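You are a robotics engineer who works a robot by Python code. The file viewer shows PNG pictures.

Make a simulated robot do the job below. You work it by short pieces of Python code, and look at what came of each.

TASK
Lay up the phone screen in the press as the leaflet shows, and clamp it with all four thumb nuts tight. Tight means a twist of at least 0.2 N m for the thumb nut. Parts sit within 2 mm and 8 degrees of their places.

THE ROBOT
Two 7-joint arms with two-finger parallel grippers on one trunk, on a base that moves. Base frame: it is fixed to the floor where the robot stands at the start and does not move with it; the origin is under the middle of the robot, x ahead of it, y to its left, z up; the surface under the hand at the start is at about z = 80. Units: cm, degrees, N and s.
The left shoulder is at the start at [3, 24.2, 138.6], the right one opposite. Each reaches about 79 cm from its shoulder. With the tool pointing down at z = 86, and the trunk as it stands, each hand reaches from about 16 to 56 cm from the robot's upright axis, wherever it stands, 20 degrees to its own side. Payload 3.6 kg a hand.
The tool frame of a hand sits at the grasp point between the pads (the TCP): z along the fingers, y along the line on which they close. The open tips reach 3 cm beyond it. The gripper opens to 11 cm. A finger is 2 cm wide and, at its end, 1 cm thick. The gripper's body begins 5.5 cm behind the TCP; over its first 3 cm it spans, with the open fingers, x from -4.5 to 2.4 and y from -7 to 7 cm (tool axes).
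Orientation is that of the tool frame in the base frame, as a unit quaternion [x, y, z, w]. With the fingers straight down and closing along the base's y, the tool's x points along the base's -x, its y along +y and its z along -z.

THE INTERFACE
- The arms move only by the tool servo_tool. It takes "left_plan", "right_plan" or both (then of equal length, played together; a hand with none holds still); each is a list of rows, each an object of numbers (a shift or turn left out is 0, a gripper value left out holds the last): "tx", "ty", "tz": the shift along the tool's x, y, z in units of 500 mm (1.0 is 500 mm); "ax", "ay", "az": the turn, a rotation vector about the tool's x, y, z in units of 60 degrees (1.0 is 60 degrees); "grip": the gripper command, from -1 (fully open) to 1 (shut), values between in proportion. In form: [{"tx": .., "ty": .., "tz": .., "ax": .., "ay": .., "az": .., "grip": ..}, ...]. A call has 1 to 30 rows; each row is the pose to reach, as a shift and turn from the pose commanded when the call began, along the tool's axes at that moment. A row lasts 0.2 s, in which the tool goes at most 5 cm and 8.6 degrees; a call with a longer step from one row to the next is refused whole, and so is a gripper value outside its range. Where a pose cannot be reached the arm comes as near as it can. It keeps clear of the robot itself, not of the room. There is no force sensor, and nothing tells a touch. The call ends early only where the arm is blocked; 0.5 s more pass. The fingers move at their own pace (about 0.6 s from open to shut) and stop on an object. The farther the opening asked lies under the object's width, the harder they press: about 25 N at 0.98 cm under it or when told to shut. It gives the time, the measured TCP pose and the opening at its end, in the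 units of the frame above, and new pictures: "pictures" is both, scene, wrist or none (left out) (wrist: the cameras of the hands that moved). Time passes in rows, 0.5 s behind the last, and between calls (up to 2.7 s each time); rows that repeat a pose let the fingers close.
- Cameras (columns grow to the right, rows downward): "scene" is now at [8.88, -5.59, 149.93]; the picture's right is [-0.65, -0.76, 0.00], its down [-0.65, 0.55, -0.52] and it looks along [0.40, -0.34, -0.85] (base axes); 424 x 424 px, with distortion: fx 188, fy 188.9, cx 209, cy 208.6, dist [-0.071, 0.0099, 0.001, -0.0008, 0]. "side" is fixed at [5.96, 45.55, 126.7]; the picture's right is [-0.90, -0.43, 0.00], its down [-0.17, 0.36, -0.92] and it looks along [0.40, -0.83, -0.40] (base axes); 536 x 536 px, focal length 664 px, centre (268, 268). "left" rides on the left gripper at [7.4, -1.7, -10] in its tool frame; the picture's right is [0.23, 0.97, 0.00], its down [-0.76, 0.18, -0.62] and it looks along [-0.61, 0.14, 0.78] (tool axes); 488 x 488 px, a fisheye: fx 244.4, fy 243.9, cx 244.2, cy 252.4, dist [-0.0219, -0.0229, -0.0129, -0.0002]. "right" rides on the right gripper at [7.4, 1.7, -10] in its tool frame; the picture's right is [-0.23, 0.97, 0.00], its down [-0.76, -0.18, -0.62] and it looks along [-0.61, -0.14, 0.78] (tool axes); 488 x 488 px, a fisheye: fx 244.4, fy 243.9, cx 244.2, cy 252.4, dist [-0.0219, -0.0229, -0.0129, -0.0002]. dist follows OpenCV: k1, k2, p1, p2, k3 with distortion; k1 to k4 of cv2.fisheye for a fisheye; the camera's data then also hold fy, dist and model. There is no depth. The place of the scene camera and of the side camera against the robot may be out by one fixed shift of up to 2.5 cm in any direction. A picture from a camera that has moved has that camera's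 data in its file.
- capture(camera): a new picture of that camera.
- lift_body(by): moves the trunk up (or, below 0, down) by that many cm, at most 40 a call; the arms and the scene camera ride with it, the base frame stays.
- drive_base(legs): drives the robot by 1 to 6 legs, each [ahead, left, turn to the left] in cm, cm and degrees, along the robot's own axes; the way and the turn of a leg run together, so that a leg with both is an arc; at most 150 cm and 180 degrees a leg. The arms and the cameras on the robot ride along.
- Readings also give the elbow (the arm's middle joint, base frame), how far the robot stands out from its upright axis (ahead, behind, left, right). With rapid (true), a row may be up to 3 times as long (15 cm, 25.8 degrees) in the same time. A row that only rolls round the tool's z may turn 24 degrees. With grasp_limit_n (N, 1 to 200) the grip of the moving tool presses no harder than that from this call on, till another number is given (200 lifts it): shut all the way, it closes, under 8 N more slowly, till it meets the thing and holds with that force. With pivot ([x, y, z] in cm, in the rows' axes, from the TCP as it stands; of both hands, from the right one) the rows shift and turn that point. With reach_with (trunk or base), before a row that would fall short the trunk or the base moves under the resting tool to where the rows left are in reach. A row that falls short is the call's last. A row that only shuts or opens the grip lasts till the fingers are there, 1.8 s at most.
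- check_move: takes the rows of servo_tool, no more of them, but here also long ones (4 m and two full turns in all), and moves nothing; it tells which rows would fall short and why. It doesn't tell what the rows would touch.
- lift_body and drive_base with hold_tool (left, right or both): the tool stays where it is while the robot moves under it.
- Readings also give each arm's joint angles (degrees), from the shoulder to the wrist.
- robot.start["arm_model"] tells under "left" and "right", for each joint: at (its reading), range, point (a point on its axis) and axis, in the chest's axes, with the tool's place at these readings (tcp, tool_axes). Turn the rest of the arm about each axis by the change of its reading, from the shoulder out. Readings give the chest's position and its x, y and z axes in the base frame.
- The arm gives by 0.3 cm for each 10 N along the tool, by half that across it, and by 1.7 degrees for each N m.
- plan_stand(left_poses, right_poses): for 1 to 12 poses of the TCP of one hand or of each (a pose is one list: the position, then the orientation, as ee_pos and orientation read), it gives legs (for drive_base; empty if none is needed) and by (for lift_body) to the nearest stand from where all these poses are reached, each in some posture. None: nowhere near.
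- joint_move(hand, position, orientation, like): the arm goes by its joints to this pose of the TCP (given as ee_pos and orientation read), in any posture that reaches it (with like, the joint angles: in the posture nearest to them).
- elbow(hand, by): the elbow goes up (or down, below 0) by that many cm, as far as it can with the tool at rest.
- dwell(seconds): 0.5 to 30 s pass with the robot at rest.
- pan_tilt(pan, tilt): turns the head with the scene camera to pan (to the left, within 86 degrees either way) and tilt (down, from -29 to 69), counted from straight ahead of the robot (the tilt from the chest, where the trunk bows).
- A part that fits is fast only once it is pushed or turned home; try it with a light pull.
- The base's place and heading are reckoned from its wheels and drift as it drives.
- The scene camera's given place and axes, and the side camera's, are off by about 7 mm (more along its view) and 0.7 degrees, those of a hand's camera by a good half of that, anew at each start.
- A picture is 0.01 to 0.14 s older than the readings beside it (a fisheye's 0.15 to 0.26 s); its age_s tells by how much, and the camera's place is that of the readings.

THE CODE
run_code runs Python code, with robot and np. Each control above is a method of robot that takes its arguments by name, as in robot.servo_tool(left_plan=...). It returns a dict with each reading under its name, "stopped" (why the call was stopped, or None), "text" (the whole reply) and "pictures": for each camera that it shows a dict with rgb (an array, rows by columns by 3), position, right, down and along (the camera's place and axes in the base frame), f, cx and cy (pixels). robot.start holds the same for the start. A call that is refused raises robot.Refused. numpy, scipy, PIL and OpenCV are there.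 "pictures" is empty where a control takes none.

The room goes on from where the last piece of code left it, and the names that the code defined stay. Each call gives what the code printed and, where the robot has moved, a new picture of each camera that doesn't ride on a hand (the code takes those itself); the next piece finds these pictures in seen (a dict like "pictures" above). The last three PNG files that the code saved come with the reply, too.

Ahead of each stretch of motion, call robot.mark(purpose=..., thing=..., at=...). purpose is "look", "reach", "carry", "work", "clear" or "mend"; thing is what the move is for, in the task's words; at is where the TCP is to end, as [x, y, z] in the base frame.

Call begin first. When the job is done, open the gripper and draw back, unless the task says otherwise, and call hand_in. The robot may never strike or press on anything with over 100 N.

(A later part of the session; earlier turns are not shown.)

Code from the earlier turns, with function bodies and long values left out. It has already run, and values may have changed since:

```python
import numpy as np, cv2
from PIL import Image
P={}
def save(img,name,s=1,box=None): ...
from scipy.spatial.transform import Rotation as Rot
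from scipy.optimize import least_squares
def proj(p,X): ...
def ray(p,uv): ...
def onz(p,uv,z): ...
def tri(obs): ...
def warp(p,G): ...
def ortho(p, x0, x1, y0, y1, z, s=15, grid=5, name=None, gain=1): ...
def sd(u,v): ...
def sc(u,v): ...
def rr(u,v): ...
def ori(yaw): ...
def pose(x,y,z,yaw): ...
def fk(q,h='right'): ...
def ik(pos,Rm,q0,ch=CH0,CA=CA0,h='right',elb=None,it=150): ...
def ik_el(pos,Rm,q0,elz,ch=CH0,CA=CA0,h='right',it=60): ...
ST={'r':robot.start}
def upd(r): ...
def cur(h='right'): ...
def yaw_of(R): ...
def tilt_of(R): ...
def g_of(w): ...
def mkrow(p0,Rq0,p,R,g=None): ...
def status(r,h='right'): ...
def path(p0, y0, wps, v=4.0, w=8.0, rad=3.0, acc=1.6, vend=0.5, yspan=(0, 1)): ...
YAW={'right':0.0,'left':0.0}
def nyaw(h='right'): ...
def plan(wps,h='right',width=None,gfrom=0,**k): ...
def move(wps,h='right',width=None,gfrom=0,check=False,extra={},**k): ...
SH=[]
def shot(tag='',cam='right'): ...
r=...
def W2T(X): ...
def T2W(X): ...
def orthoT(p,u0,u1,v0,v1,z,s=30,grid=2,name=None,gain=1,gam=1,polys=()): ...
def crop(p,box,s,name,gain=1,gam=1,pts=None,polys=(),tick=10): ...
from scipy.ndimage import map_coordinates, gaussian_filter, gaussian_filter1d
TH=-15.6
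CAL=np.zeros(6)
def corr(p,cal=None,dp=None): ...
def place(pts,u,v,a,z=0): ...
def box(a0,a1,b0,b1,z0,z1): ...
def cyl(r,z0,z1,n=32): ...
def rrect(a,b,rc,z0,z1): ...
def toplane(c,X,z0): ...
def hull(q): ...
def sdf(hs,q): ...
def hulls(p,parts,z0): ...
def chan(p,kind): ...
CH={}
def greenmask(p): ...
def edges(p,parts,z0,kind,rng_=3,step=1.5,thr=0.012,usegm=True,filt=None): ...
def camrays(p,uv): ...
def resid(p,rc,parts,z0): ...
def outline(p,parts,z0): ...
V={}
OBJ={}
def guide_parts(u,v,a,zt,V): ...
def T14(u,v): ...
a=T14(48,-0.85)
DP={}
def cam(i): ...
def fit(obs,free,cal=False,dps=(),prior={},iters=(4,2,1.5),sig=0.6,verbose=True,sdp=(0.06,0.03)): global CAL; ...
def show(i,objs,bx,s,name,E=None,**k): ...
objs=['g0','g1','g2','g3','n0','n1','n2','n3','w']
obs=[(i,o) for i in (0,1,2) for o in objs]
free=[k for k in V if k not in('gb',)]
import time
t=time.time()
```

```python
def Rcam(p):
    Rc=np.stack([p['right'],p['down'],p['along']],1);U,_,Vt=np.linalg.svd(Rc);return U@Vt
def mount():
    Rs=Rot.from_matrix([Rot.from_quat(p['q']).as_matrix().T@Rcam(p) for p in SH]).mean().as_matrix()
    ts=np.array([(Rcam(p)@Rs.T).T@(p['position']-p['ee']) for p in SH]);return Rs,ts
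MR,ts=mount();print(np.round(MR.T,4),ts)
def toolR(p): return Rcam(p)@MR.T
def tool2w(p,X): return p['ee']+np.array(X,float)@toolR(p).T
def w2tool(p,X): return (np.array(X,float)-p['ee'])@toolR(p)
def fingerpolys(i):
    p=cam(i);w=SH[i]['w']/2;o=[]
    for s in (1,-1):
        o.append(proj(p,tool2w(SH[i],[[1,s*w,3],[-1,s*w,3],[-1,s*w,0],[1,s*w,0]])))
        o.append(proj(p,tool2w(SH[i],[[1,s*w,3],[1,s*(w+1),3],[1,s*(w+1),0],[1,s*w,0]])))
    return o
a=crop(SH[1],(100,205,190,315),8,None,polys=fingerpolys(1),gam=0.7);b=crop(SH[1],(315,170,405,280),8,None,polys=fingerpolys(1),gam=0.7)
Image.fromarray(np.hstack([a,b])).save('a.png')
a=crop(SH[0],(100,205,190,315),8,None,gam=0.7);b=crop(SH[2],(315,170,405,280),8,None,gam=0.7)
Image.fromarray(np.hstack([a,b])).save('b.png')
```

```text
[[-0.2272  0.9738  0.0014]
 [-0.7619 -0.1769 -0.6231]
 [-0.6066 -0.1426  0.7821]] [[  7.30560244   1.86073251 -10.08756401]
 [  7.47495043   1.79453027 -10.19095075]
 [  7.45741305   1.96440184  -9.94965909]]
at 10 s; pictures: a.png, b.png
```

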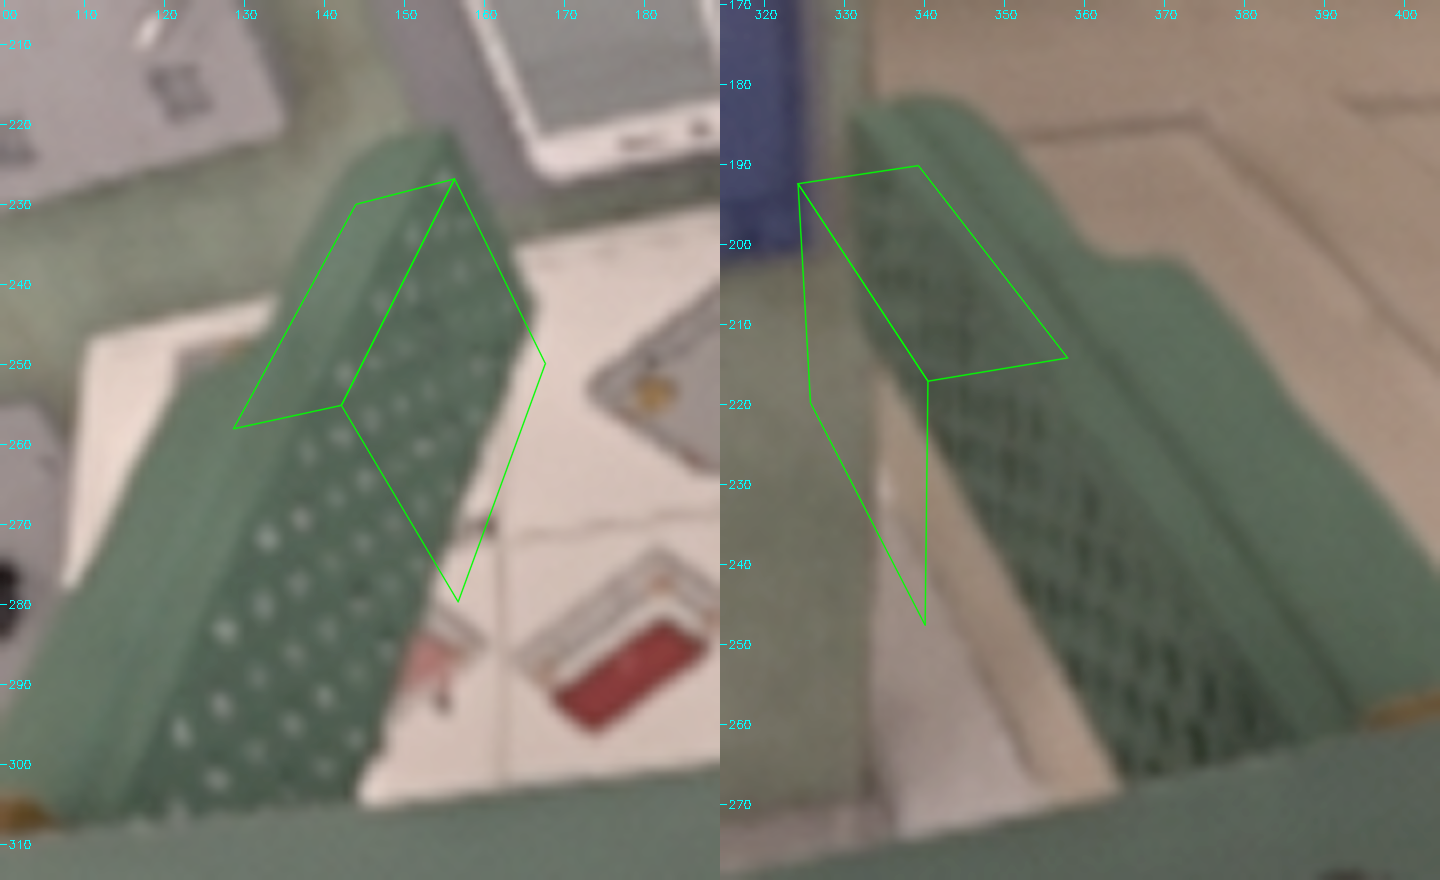

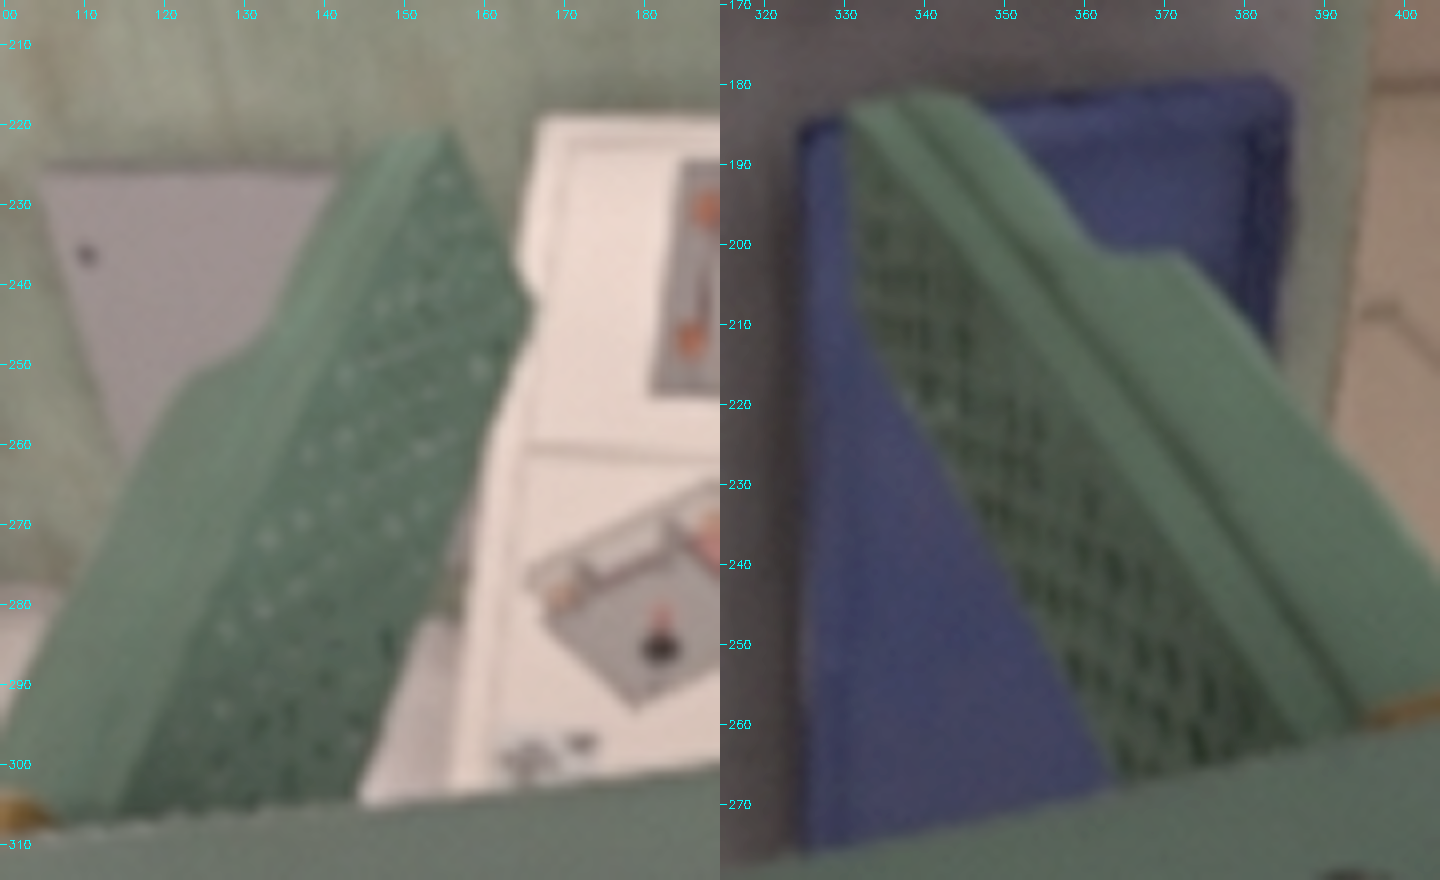

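```python
r=robot.capture(camera='right');print(r.keys(),r['pictures']['right']['position'],SH[2]['position'],r['pictures']['right']['along'],SH[2]['along'])
print(np.abs(r['pictures']['right']['rgb'].astype(float)-SH[2]['rgb']).mean())
def fkw(r,h='right'):
    p,R_,_,_=fk(r[h+'_joint angles'],h);CA=np.array(r['chest axes']).T;return CA@p+r['chest position']
print(fkw(robot.start),robot.start['right_ee_pos'],fkw(ST['r']),ST['r']['right_ee_pos'])
for p in SH: print(np.round(np.degrees((Rot.from_matrix(toolR(p))*Rot.from_quat(p['q']).inv()).as_rotvec()),2))
print(robot.start['pictures']['scene']['position'],P['scene']['position'],P['right']['position'],SH[0]['position'])
```

```text
dict_keys(['stopped', 'text', 'taken', 'pictures']) [ 29.21  -7.32 103.01] [ 29.21  -7.32 103.01] [ 0.5524 -0.2859 -0.783 ] [ 0.5524 -0.2859 -0.783 ]
15.124853030099436
[ 30.54122064 -36.32854031 114.35734785] [30.55, -36.35, 114.13] [ 35.90973296 -10.87579118  93.095755  ] [35.95, -11.04, 93.05]
[ 0.03  0.1  -0.07]
[-0.02 -0.07 -0.01]
[-0.03 -0.02  0.08]
[  8.88  -5.59 149.93] [  8.88  -5.59 149.93] [ 23.24 -34.52 124.22] [ 23.24 -34.52 124.22]
at 10 s; pictures: none, as the robot has not moved
```

```python
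MT=np.array([7.41,1.83,-10.05])   # camera in tool, as the readings have it
def camtool(cal=None):
    cal=CAL if cal is None else cal
    p=dict(SH[0]);Rn=MR@Rot.from_rotvec(np.radians(cal[:3])).as_matrix();p.update(position=MT+MR@cal[3:],right=Rn[:,0],down=Rn[:,1],along=Rn[:,2]);return p
FO=[(10.99,-1,1,(155.6,220.3)),(10.99,-1,-1,(166.9,242.6)),(10.99,1,1,(330.0,182.3)),(10.99,1,-1,(331.8,210.8))]
def f(x):
    p=camtool(np.r_[CAL[:3],x[:3]]);return np.concatenate([proj(p,[sx*x[3],sy*w/2,3])-uv for w,sy,sx,uv in FO])
s=least_squares(f,[0,0,0,1]);print(s.x,np.round(s.fun,2),MT+MR@s.x[:3])
old=CAL.copy();CAL[3:]=s.x[:3]
sh=W2T(Rcam(SH[2])@(CAL[3:]-old[3:]));print(sh)
for k in V:
    if k[-1]=='u':V[k]+=sh[0]
    if k[-1]=='v':V[k]+=sh[1]
    if k[-1]=='z':V[k]+=sh[2]
V['nH']=0.02
print({k:round(v,2) for k,v in V.items()})
```

```text
[-0.10215851  0.25779248  0.38201207  0.95634434] [-0.09 -1.03 -0.17  0.09  0.25  0.89 -0.13  0.  ] [ 7.00509152  1.6304378  -9.91197608]
[ 0.68633574 -0.34286518 -0.14135143]
{'gs': np.float64(1.76), 'gn': np.float64(0.86), 'gH': np.float64(1.7), 'gb': 0.5, 'gz': np.float64(81.78), 'nr': np.float64(1.33), 'nH': 0.02, 'nz': np.float64(81.11), 'g0u': np.float64(37.57), 'g0v': np.float64(12.55), 'g0a': np.float64(-1.35), 'g1u': np.float64(37.58), 'g1v': np.float64(8.12), 'g1a': np.float64(-1.7), 'g2u': np.float64(37.57), 'g2v': np.float64(3.71), 'g2a': np.float64(-0.61), 'g3u': np.float64(37.56), 'g3v': np.float64(-0.72), 'g3a': np.float64(0.03), 'n0u': np.float64(39.25), 'n0v': np.float64(-6.81), 'n1u': np.float64(32.55), 'n1v': np.float64(-7.57), 'n2u': np.float64(31.99), 'n2v': np.float64(-15.11), 'n3u': np.float64(33.38), 'n3v': np.float64(-20.31), 'wu': np.float64(48.42), 'wv': np.float64(0.64), 'wa': np.float64(-0.11), 'wl': np.float64(13.11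), 'ww': np.float64(6.3), 'wz': np.float64(80.88)}
at 10 s; pictures: none, as the robot has not moved
```

```python
CMD={'p':np.array([35.97,-11.02,93.03]),'yaw':-14.07}
LOG=[]
def cT(): return np.r_[W2T(CMD['p']),CMD['yaw']-TH]
def rep(r):
    p,R=cur();d=W2T(p-CMD['p']);dy=(yaw_of(R)-CMD['yaw']+180)%360-180
    LOG.append((cT(),d,dy,tilt_of(R)))
    print('t',r['time'],'cmdT',np.round(cT(),2),'meas-cmd',np.round(d,2),round(dy,2),'tilt',tilt_of(R),'w',r['right_width'],'q',np.round(r['right_joint angles']).astype(int),'elz',r['right_elbow'][2],'chz',r['chest position'][2],'stop',r['stopped'])
def run_rows(Ps,Ys,gs,**extra):
    n=len(Ps);nc=int(np.ceil(n/30));bd=np.linspace(0,n,nc+1).astype(int)
    for a,b in zip(bd[:-1],bd[1:]):
        r=upd(robot.servo_tool(right_plan=[mkrow(CMD['p'],ori(CMD['yaw']),Ps[i],ori(Ys[i]),gs[i]) for i in range(a,b)],**extra))
        CMD['p']=np.array(Ps[b-1],float);CMD['yaw']=float(Ys[b-1])
        if r['stopped'] or 'short' in r['text']: print(r['text']);rep(r);raise RuntimeError('stopped')
    rep(r);return r
def go(wps,width=None,gfrom=0,check=False,extra={},**k):
    wps=[np.r_[T2W(a[:3]),(a[3] if len(a)>3 else 0)+TH] for a in wps]
    Ps,Ys=path(CMD['p'],CMD['yaw'],wps,**k);n=len(Ps)
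    if check:
        st=int(np.ceil(n/30));idx=list(range(n-1,-1,-st))[::-1]
        print(n,robot.check_move(right_plan=[mkrow(CMD['p'],ori(CMD['yaw']),Ps[i],ori(Ys[i])) for i in idx])['text']);return
    return run_rows(Ps,Ys,[g_of(width) if (width is not None and i>=gfrom*n) else None for i in range(n)],**extra)
def grip(width,limit=None):
    return run_rows([CMD['p']],[CMD['yaw']],[g_of(width)],**({} if limit is None else {'grasp_limit_n':limit}))
def mark(purpose,thing,t): robot.mark(purpose=purpose,thing=thing,at=[round(float(x),2) for x in T2W(np.array(t[:3],float))])
def shot(tag='',n=3):
    ps=[robot.capture(camera='right')['pictures']['right'] for _ in range(n)]
    p=dict(ps[-1]);ims=[np.array(a['rgb'],float) for a in ps];m=np.mean([a.mean() for a in ims])
    p['rgb']=np.clip(np.mean([a*m/a.mean() for a in ims],0)+0.5,0,255).astype(np.uint8)
    r=ST['r'];p.update(tag=tag,ee=np.array(r['right_ee_pos']),q=np.array(r['right_orientation']),w=r['right_width'],cmd=CMD['p'].copy(),cyaw=CMD['yaw'])
    SH.append(p);Rt=ori(CMD['yaw']).as_matrix()
    print('shot',len(SH)-1,tag,'cam-cmd(tool)',np.round(Rt.T@(p['position']-CMD['p']),2),'rot',np.round(np.degrees(Rot.from_matrix(Rt.T@toolR(p)).as_rotvec()),2))
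    return len(SH)-1
mark('reach','corner guide',[V['g3u'],V['g3v'],83.9])
go([[V['g3u'],V['g3v'],86,0]],width=3.2,v=2.5)
i=shot('g3 hover');show(i,objs,(130,110,370,300),5,'a.png',gam=0.7)
```

```text
t 11.6 cmdT [37.56 -0.72 86.    0.  ] meas-cmd [ 0.29  0.09 -0.08] 0.2 tilt [-0.23  0.03] w 3.2 q [ 110   30 -116  129  105  -81  137] elz 116.04 chz 113.6 stop None
shot 3 g3 hover cam-cmd(tool) [ 7.27  1.6  -9.96] rot [ 0.01  0.27 -0.2 ]
at 12 s; pictures: scene, side, a.png
```

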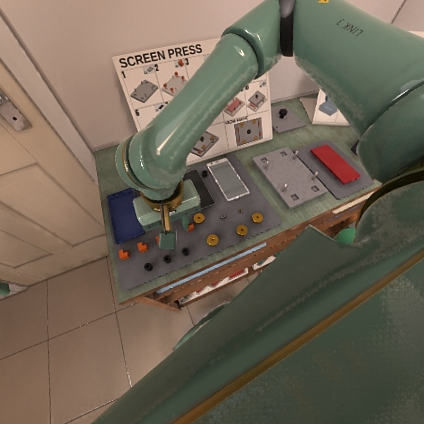

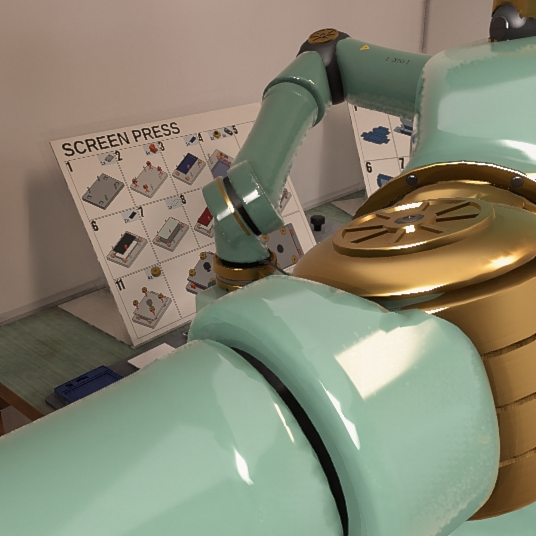

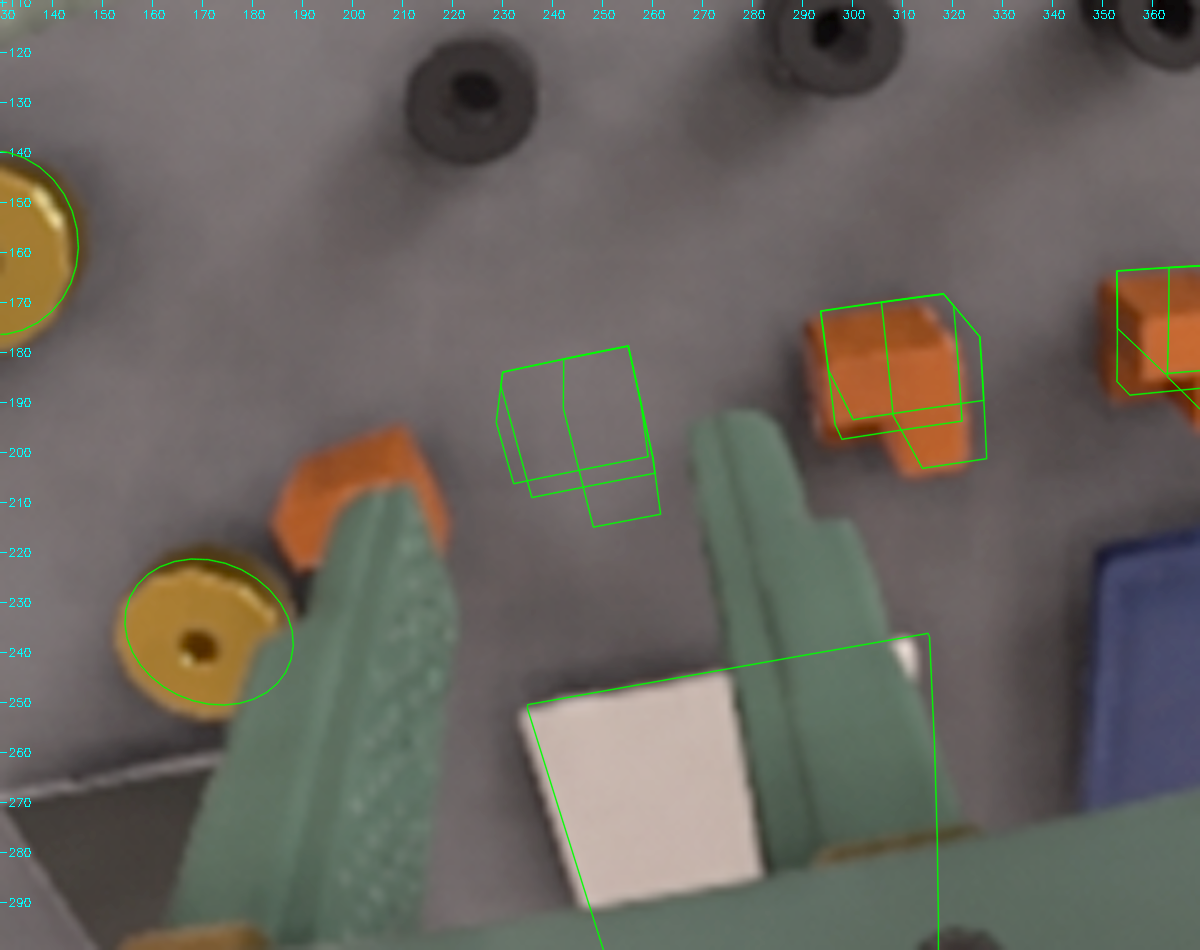

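```python
V['g3v']=-3.7;V['g3u']=37.6;V['g3a']=-10
E=fit([(3,o) for o in ['g0','g1','g2','n0','n1','n2','n3','w']],[],dps=(3,),iters=(5,3,1.5),sdp=(0.2,0.2))
E=fit([(3,'g3')],['g3u','g3v','g3a'],iters=(6,4,2,1.5))
show(3,objs,(130,110,370,300),5,'a.png',gam=0.7)
orthoT(cam(3),28,46,-14,14,81.78,40,name='b.png',gam=0.8)
crop(seen['scene'],(100,180,280,290),7,'c.png',gam=0.8)
```

```text
dp 3 [ 0.121 -0.14  -0.096 -0.104  0.252  0.119]
res 3g0:108/0.18 3g1:119/0.25 3g2:108/0.27 3n0:52/0.39 3n1:79/0.29 3n2:62/0.16 3n3:52/0.12 3w:28/0.38
g3u=37.968(0.01) g3v=-3.704(0.01) g3a=6.778(0.73)
res 3g3:93/0.17
at 12 s; pictures: a.png, b.png, c.png
```

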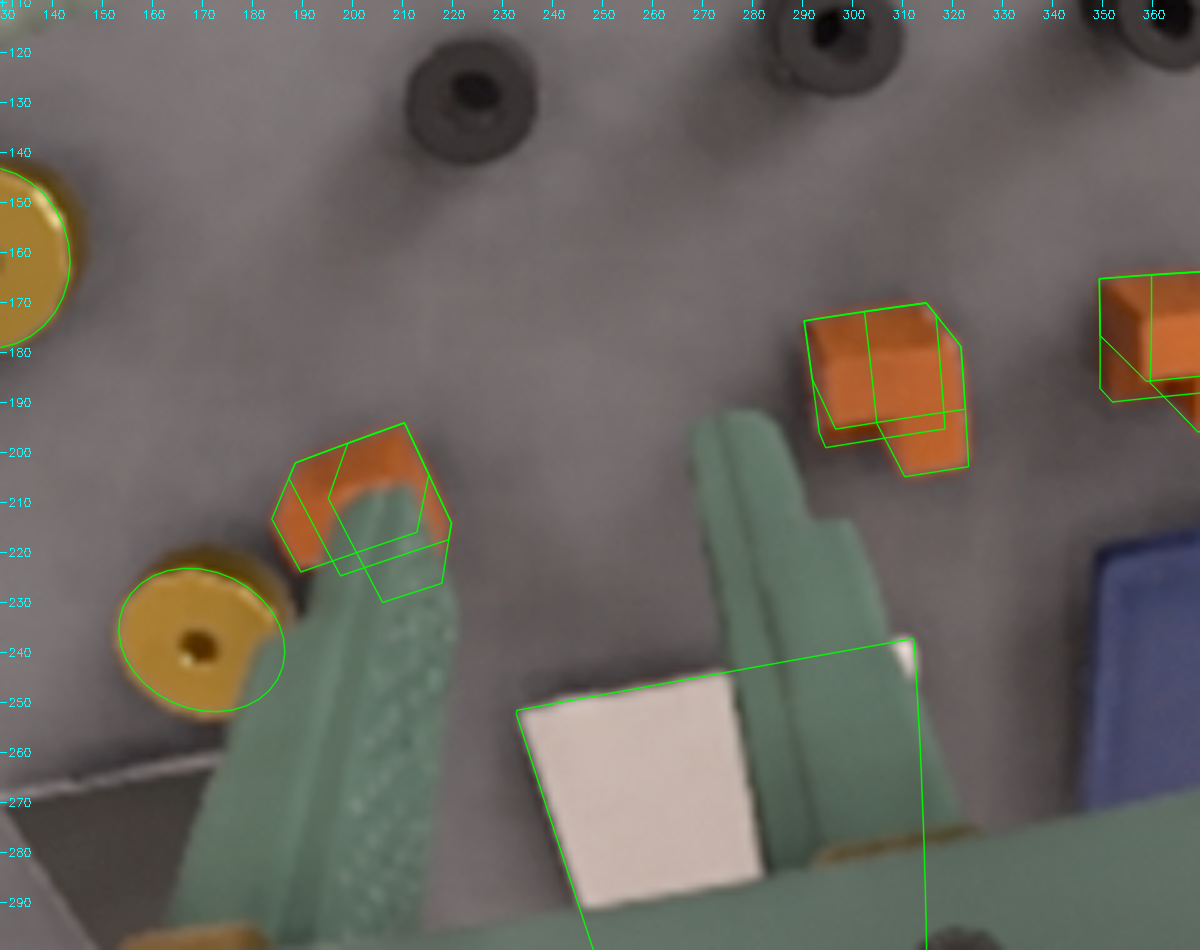

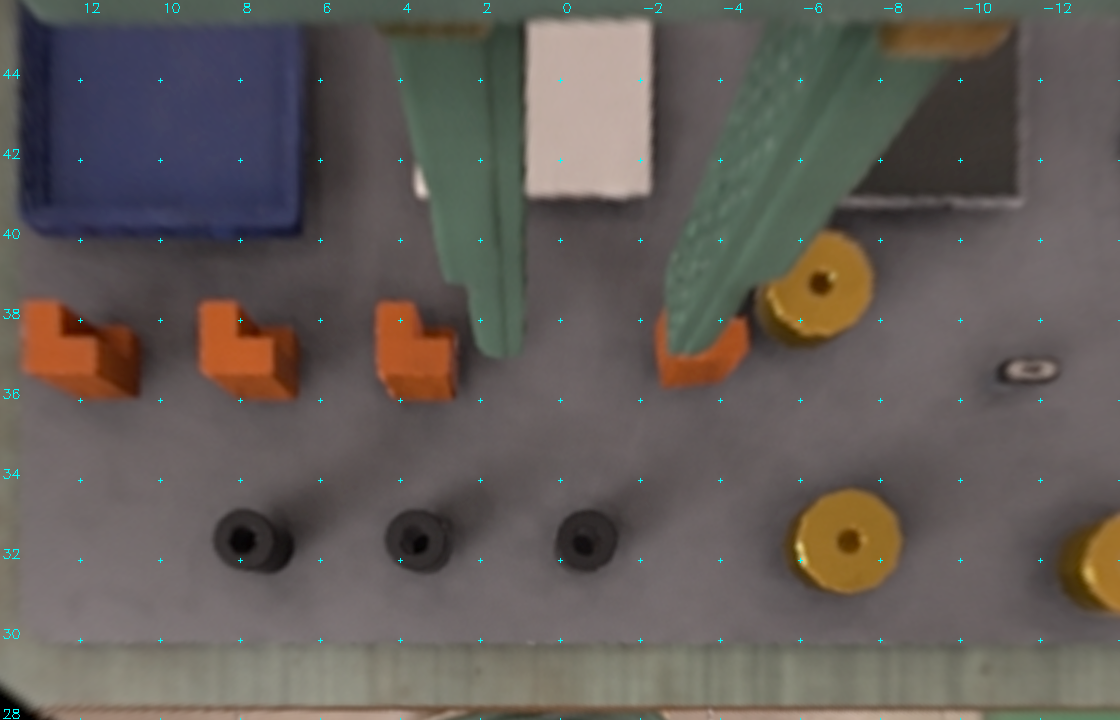

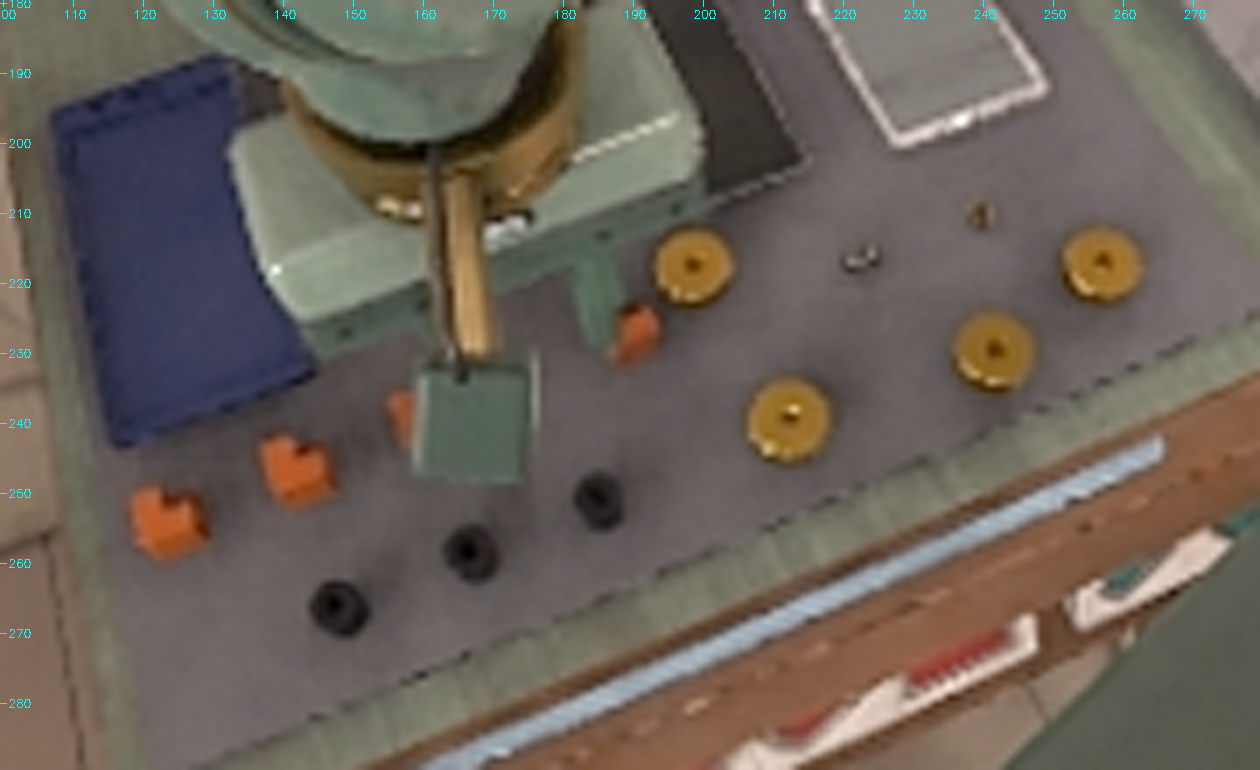

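```python
mark('reach','corner guide',[37.9,-3.75,83.9])
go([[37.9,-3.75,85.8,96.8]],v=2.5)
i=shot('g3 hover 90');show(i,objs,(100,110,400,310),4,'a.png',gam=0.7)
```

```text
t 14.5 cmdT [37.9  -3.75 85.8  96.8 ] meas-cmd [ 0.08 -0.14 -0.06] 0.04 tilt [-0.24  0.1 ] w 3.2 q [ 103   39 -111  132  104  -89   40] elz 113.17 chz 113.6 stop None
shot 4 g3 hover 90 cam-cmd(tool) [ 7.33  1.79 -9.87] rot [-0.21 -0.17 -0.08]
at 15 s; pictures: scene, side, a.png
```

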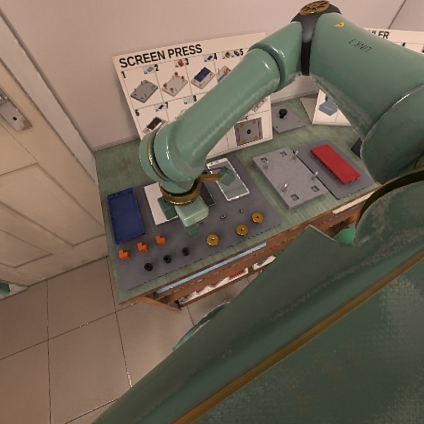

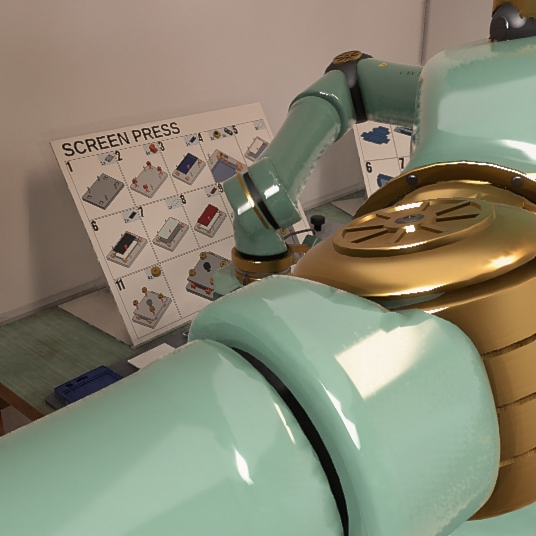

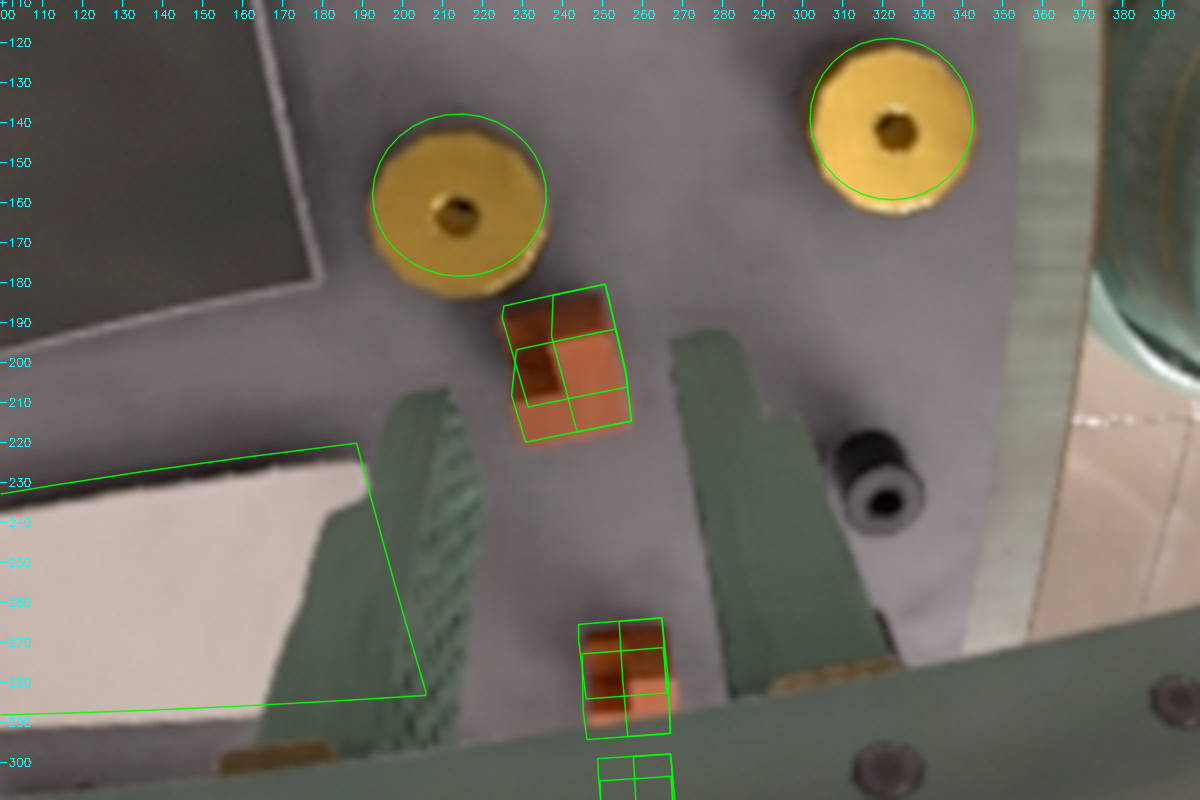

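```python
def fit(obs,free,cal=False,dps=(),prior={},iters=(4,2,1.5),sig=0.8,verbose=True,sdp=(0.12,0.09),ext=None):
    global CAL
    V0={k:V[k] for k in prior}
    for rg in iters:
        E=[]
        for i,o in obs:
            f,z0,kind,kw=OBJ[o];p=cam(i)
            if callable(z0): z0=z0(V)
            uv=edges(p,f(V),z0,kind,rg,**kw)
            if len(uv)>2:E.append((i,o,camrays(p,uv),uv,z0))
        x0=np.r_[[V[k] for k in free],CAL if cal else [],np.ravel([DP.get(i,np.zeros(6)) for i in dps])]
        def un(x):
            Vv=dict(V);Vv.update(zip(free,x));n=len(free);c=x[n:n+6] if cal else CAL;n+=6*cal
            D=dict(DP);D.update({i:x[n+6*j:n+6*j+6] for j,i in enumerate(dps)});return Vv,c,D
        memo={}
        def fun(x,split=False):
            Vv,c,D=un(x);cs={};ck={}
            for i in set(e[0] for e in E):
                ck[i]=(i,c.tobytes(),D[i].tobytes() if i in D else b'')
                if ck[i] not in memo: memo[ck[i]]=corr(SH[i],c,D.get(i))
                cs[i]=memo[ck[i]]
            ps={o:OBJ[o][0](Vv) for o in set(e[1] for e in E)};pk={o:hash(b''.join(a.tobytes() for a in ps[o])) for o in ps}
            rs=[]
            for i,o,rc,_,z0 in E:
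                k=(ck[i],o,pk[o])
                if k not in memo: memo[k]=resid(cs[i],rc,ps[o],z0)
                rs.append(memo[k])
            if split:return rs
            r=np.concatenate(rs);r=np.sign(r)*np.sqrt(0.36*np.log1p(r*r/0.36))/sig
            pr=[(Vv[k]-(s[0] if isinstance(s,tuple) else V0[k]))/(s[1] if isinstance(s,tuple) else s) for k,s in prior.items()]
            return np.r_[r,pr,(c/0.4) if cal else [],np.ravel([D[i]/np.repeat(sdp,3) for i in dps]),ext(Vv,c,D) if ext else []]
        x=x0.copy();r=fun(x);lam=1e-4
        for it in range(8):
            J=np.stack([(fun(x+1e-4*e)-r)/1e-4 for e in np.eye(len(x))],1);A=J.T@J;g=J.T@r
            for _ in range(6):
                d=-np.linalg.solve(A+lam*np.diag(np.diag(A))+1e-6*np.eye(len(x)),g);rn=fun(x+d)
                if rn@rn<r@r:break
                lam*=10
            gain=r@r-rn@rn
            if gain>0:x=x+d;r=rn;lam=max(lam/10,1e-8)
            if gain<0.02:break
        Vv,c,D=un(x);V.update(Vv);CAL=np.array(c);DP.update(D)
    sd_=np.sqrt(np.diag(np.linalg.pinv(A)))
    if verbose:
        print(' '.join('%s=%.3f(%.2f)'%(k,V[k],sd_[j]) for j,k in enumerate(free)))
        if cal:print('CAL',np.round(CAL,3),np.round(sd_[len(free):len(free)+6],2),'cam in tool',np.round(camtool()['position'],2))
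        for i in dps:print('dp',i,np.round(DP[i],2),'true-cmd',np.round(terr(i),2) if 'cmd' in SH[i] else '')
        print('res',' '.join('%d%s:%d/%.2f'%(e[0],e[1],len(r),np.median(np.abs(r))) for e,r in zip(E,fun(x,True))))
    return E
def toolpose(i):
    p=cam(i);ct=camtool();Rt=Rcam(p)@Rcam(ct).T;return p['position']-Rt@ct['position'],Rt
def terr(i):
    # true fingertip centre minus commanded one (table axes), and turn error (deg, table axes)
    t,Rt=toolpose(i);Rc=ori(SH[i]['cyaw']).as_matrix();tip=np.array([0,0,3.])
    return np.r_[W2T(t+Rt@tip-SH[i]['cmd']-Rc@tip),W2T(np.degrees(Rot.from_matrix(Rt@Rc.T).as_rotvec()))]
V['pw']=0.96
FO+=[(3.2,-1,1,(211.8,206.0)),(3.2,1,1,(266.8,193.5))]
def fext(Vv,c,D):
    p=camtool(c);return np.concatenate([proj(p,[sx*Vv['pw'],sy*w/2,3])-uv for w,sy,sx,uv in FO])/1.0
o012=['g0','g1','g2','n0','n1','n2','n3','w']
OBS=[(i,o) for i in (0,1,2,3) for o in o012]+[(3,'g3'),(4,'g3'),(4,'n0'),(4,'n1'),(4,'n2'),(4,'n3'),(4,'w')]
E=fit([o for o in OBS if o[0]==4],[],dps=(4,),iters=(6,4),sdp=(0.15,0.2))
free=[k for k in V if k not in('gb','nH')]
t=time.time();E=fit(OBS,free,cal=True,dps=(0,1,2,3,4),prior={'gH':0.3,'gn':0.2},ext=fext,iters=(3,1.5));print(time.time()-t,np.round(fext(V,CAL,DP),1))
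```

```text
dp 4 [ 0.27 -0.39 -0.82 -0.1  -0.23 -0.16] true-cmd [-0.04 -0.1  -0.33  0.52 -0.07 -0.74]
res 4g3:126/0.62 4n0:90/0.31 4n1:89/0.27 4n2:87/0.20 4w:101/0.33
gs=1.745(0.01) gn=0.863(0.02) gH=1.756(0.02) gz=81.833(0.10) nr=1.333(0.00) nz=81.356(0.10) g0u=37.597(0.08) g0v=12.528(0.08) g0a=-0.808(1.03) g1u=37.596(0.07) g1v=8.104(0.07) g1a=-0.611(0.85) g2u=37.581(0.07) g2v=3.698(0.06) g2a=-0.528(0.74) g3u=38.004(0.06) g3v=-3.756(0.05) g3a=7.174(0.63) n0u=39.228(0.06) n0v=-6.773(0.05) n1u=32.547(0.06) n1v=-7.553(0.05) n2u=31.988(0.07) n2v=-15.077(0.06) n3u=33.367(0.08) n3v=-20.232(0.07) wu=48.304(0.08) wv=0.630(0.07) wa=-0.096(0.24) wl=12.973(0.06) ww=6.228(0.03) wz=81.031(0.11) pw=0.965(0.03)
CAL [ 0.232  0.213  0.135 -0.035  0.254  0.313] [0.13 0.14 0.16 0.04 0.04 0.08] cam in tool [ 7.03  1.71 -9.96]
dp 0 [-0.07  0.03  0.12 -0.04 -0.02 -0.01] true-cmd 
dp 1 [ 0.02 -0.04  0.18  0.09  0.03 -0.08] true-cmd 
dp 2 [ 0.03  0.03  0.15  0.06 -0.05 -0.01] true-cmd 
dp 3 [ 0.04  0.06  0.13 -0.05  0.2   0.16] true-cmd [-0.02 -0.03  0.03  0.02  0.34  0.33]
dp 4 [ 0.08  0.02 -0.56 -0.03 -0.14 -0.06] true-cmd [-0.02 -0.01 -0.22  0.22  0.27 -0.47]
res 0g0:29/0.19 0g1:29/0.20 0g2:38/0.13 0n0:29/0.13 0n1:29/0.12 0n2:31/0.18 0n3:31/0.11 0w:32/0.13 1g0:33/0.11 1g1:30/0.07 1g2:28/0.16 1n0:28/0.12 1n1:29/0.07 1n2:28/0.13 1n3:27/0.08 1w:55/0.23 2g0:75/0.21 2g1:70/0.21 2g2:73/0.19 2n0:56/0.24 2n1:59/0.17 2n2:51/0.11 2n3:45/0.17 2w:86/0.12 3g0:107/0.20 3g1:117/0.23 3g2:103/0.21 3n0:52/0.26 3n1:80/0.19 3n2:63/0.10 3n3:53/0.14 3w:27/0.11 3g3:90/0.17 4g3:123/0.18 4n0:91/0.18 4n1:90/0.32 4n2:88/0.22 4w:101/0.15
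4.382066011428833 [ 0.1 -0.6  0.2  0.5 -0.4  0.9 -0.6  0.2  0.8 -0.5 -1.3  0.8]
at 15 s; pictures: none, as the robot has not moved
```

```python
go([[38.02,-3.75,84.05,97.5]],v=1.2)
grip(0)
i=shot('g3 gripped');show(i,objs,(160,140,340,280),6,'a.png',gam=0.7)
print(W2T(onz(cam(0),rr(416,370),81.7)),W2T(onz(cam(0),rr(343,371),81.7)),W2T(onz(cam(0),rr(416,212),81.7)),W2T(onz(cam(0),rr(334,216),81.7)))
for z in (81.2,81.7):
    print(z,W2T(onz(cam(0),rr(416,370),z)))
print(tri([(cam(0),rr(416,370)),(cam(2),rr(143,584))]),tri([(cam(0),rr(416,212)),(cam(2),rr(56,436))]))
orthoT(cam(0),28,53,-46,-26,81.5,35,name='b.png');
```

```text
t 15.3 cmdT [38.02 -3.75 84.05 97.5 ] meas-cmd [-0.08  0.02 -0.12] -0.25 tilt [-0.15  0.17] w 3.2 q [ 100   38 -112  131  100  -88   39] elz 111.83 chz 113.6 stop None
t 15.8 cmdT [38.02 -3.75 84.05 97.5 ] meas-cmd [-0.06  0.2   0.04] -0.25 tilt [-0.15  0.17] w 1.7 q [ 100   38 -112  131  100  -88   39] elz 111.83 chz 113.6 stop None
shot 5 g3 gripped cam-cmd(tool) [  7.23   1.85 -10.03] rot [-0.29 -0.05  0.26]
[ 49.6478829  -32.86891313  81.7       ] [ 49.72585063 -39.98748205  81.7       ] [ 34.61659832 -32.82251158  81.7       ] [ 34.53710882 -39.9968115   81.7       ]
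81.2 [ 49.85552188 -32.93747052  81.2       ]
81.7 [ 49.6478829  -32.86891313  81.7       ]
(array([ 39.07085463, -45.1044468 ,  81.30292951]), [array([-0.1, -0.2]), array([0.2, 0.2])]) (array([ 24.51039525, -41.02122906,  81.004428  ]), [array([-0. , -0.1]), array([0. , 0.1])])
at 16 s; pictures: scene, side, a.png, b.png
```

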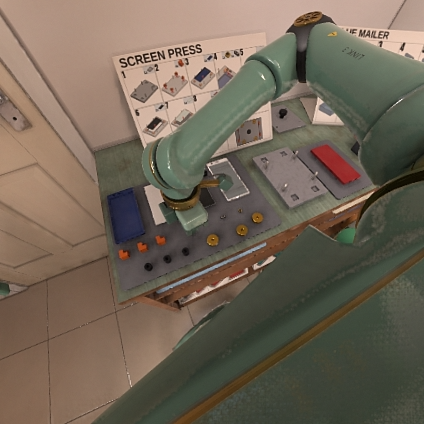

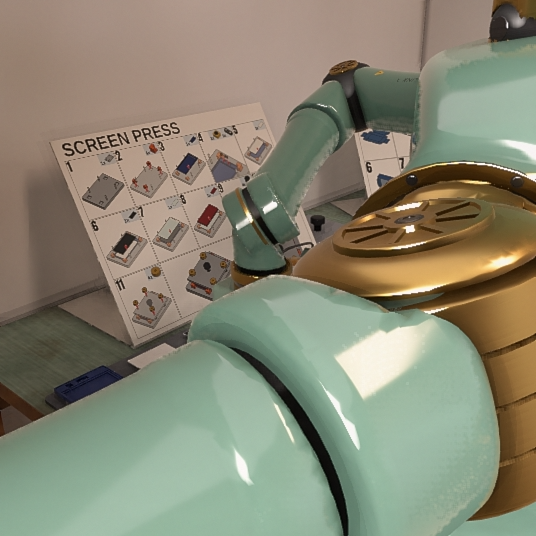

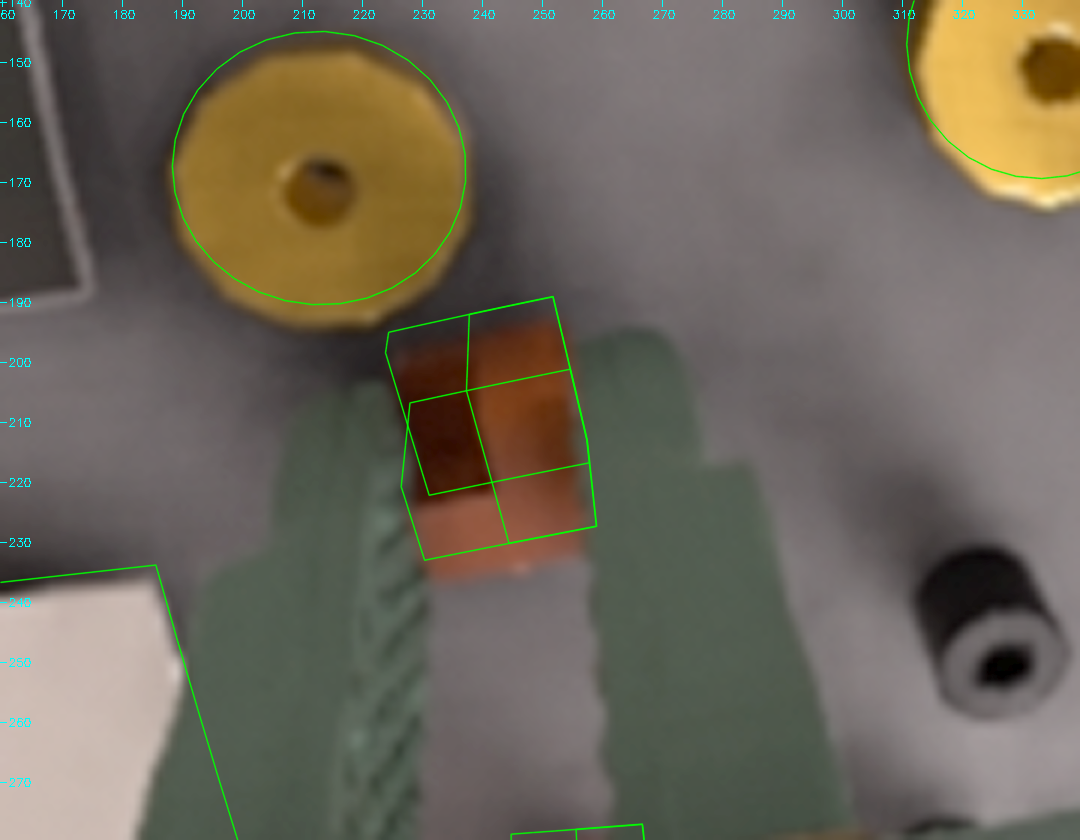

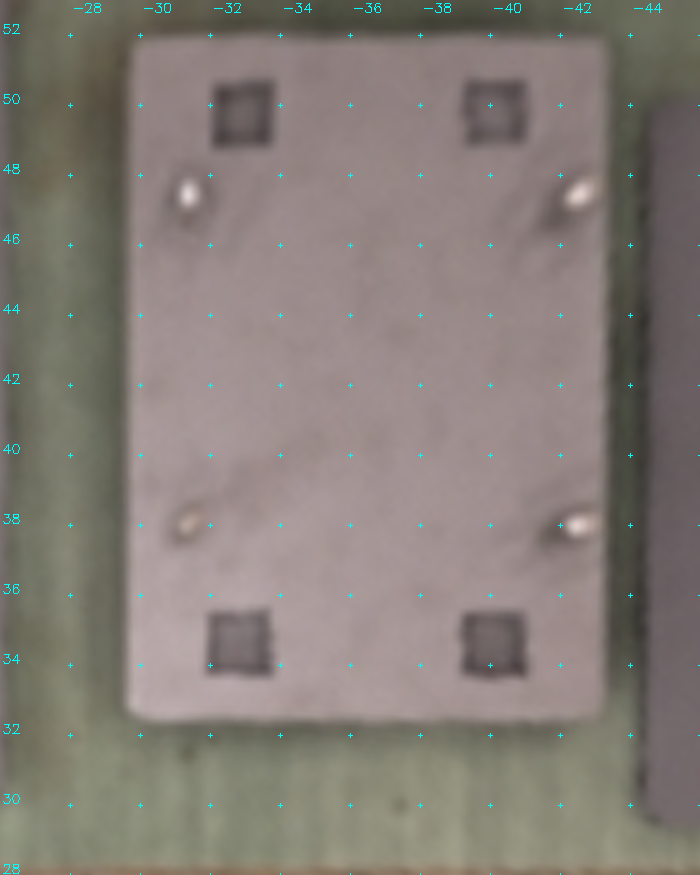

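```python
mark('carry','corner guide',[49.75,-32.9,85])
wp=[[38.0,-3.9,90,0],[45.5,-32.9,91,0]]
go(wp,check=True,yspan=(0.1,1))
go(wp,yspan=(0.1,1))
i=shot('press high');save(SH[i],'a.png',2)
orthoT(cam(i),30,54,-46,-26,81.4,40,name='b.png');
```

```text
15 every row is in reach
t 19.2 cmdT [ 45.5 -32.9  91.    0. ] meas-cmd [-0.08  0.03 -0.02] -0.03 tilt [ 0.1  -0.13] w 1.7 q [ 117   97 -112  126  118 -105   78] elz 112.02 chz 113.6 stop None
shot 6 press high cam-cmd(tool) [ 7.42  1.77 -9.9 ] rot [ 0.06 -0.16 -0.02]
at 19 s; pictures: scene, side, a.png, b.png
```

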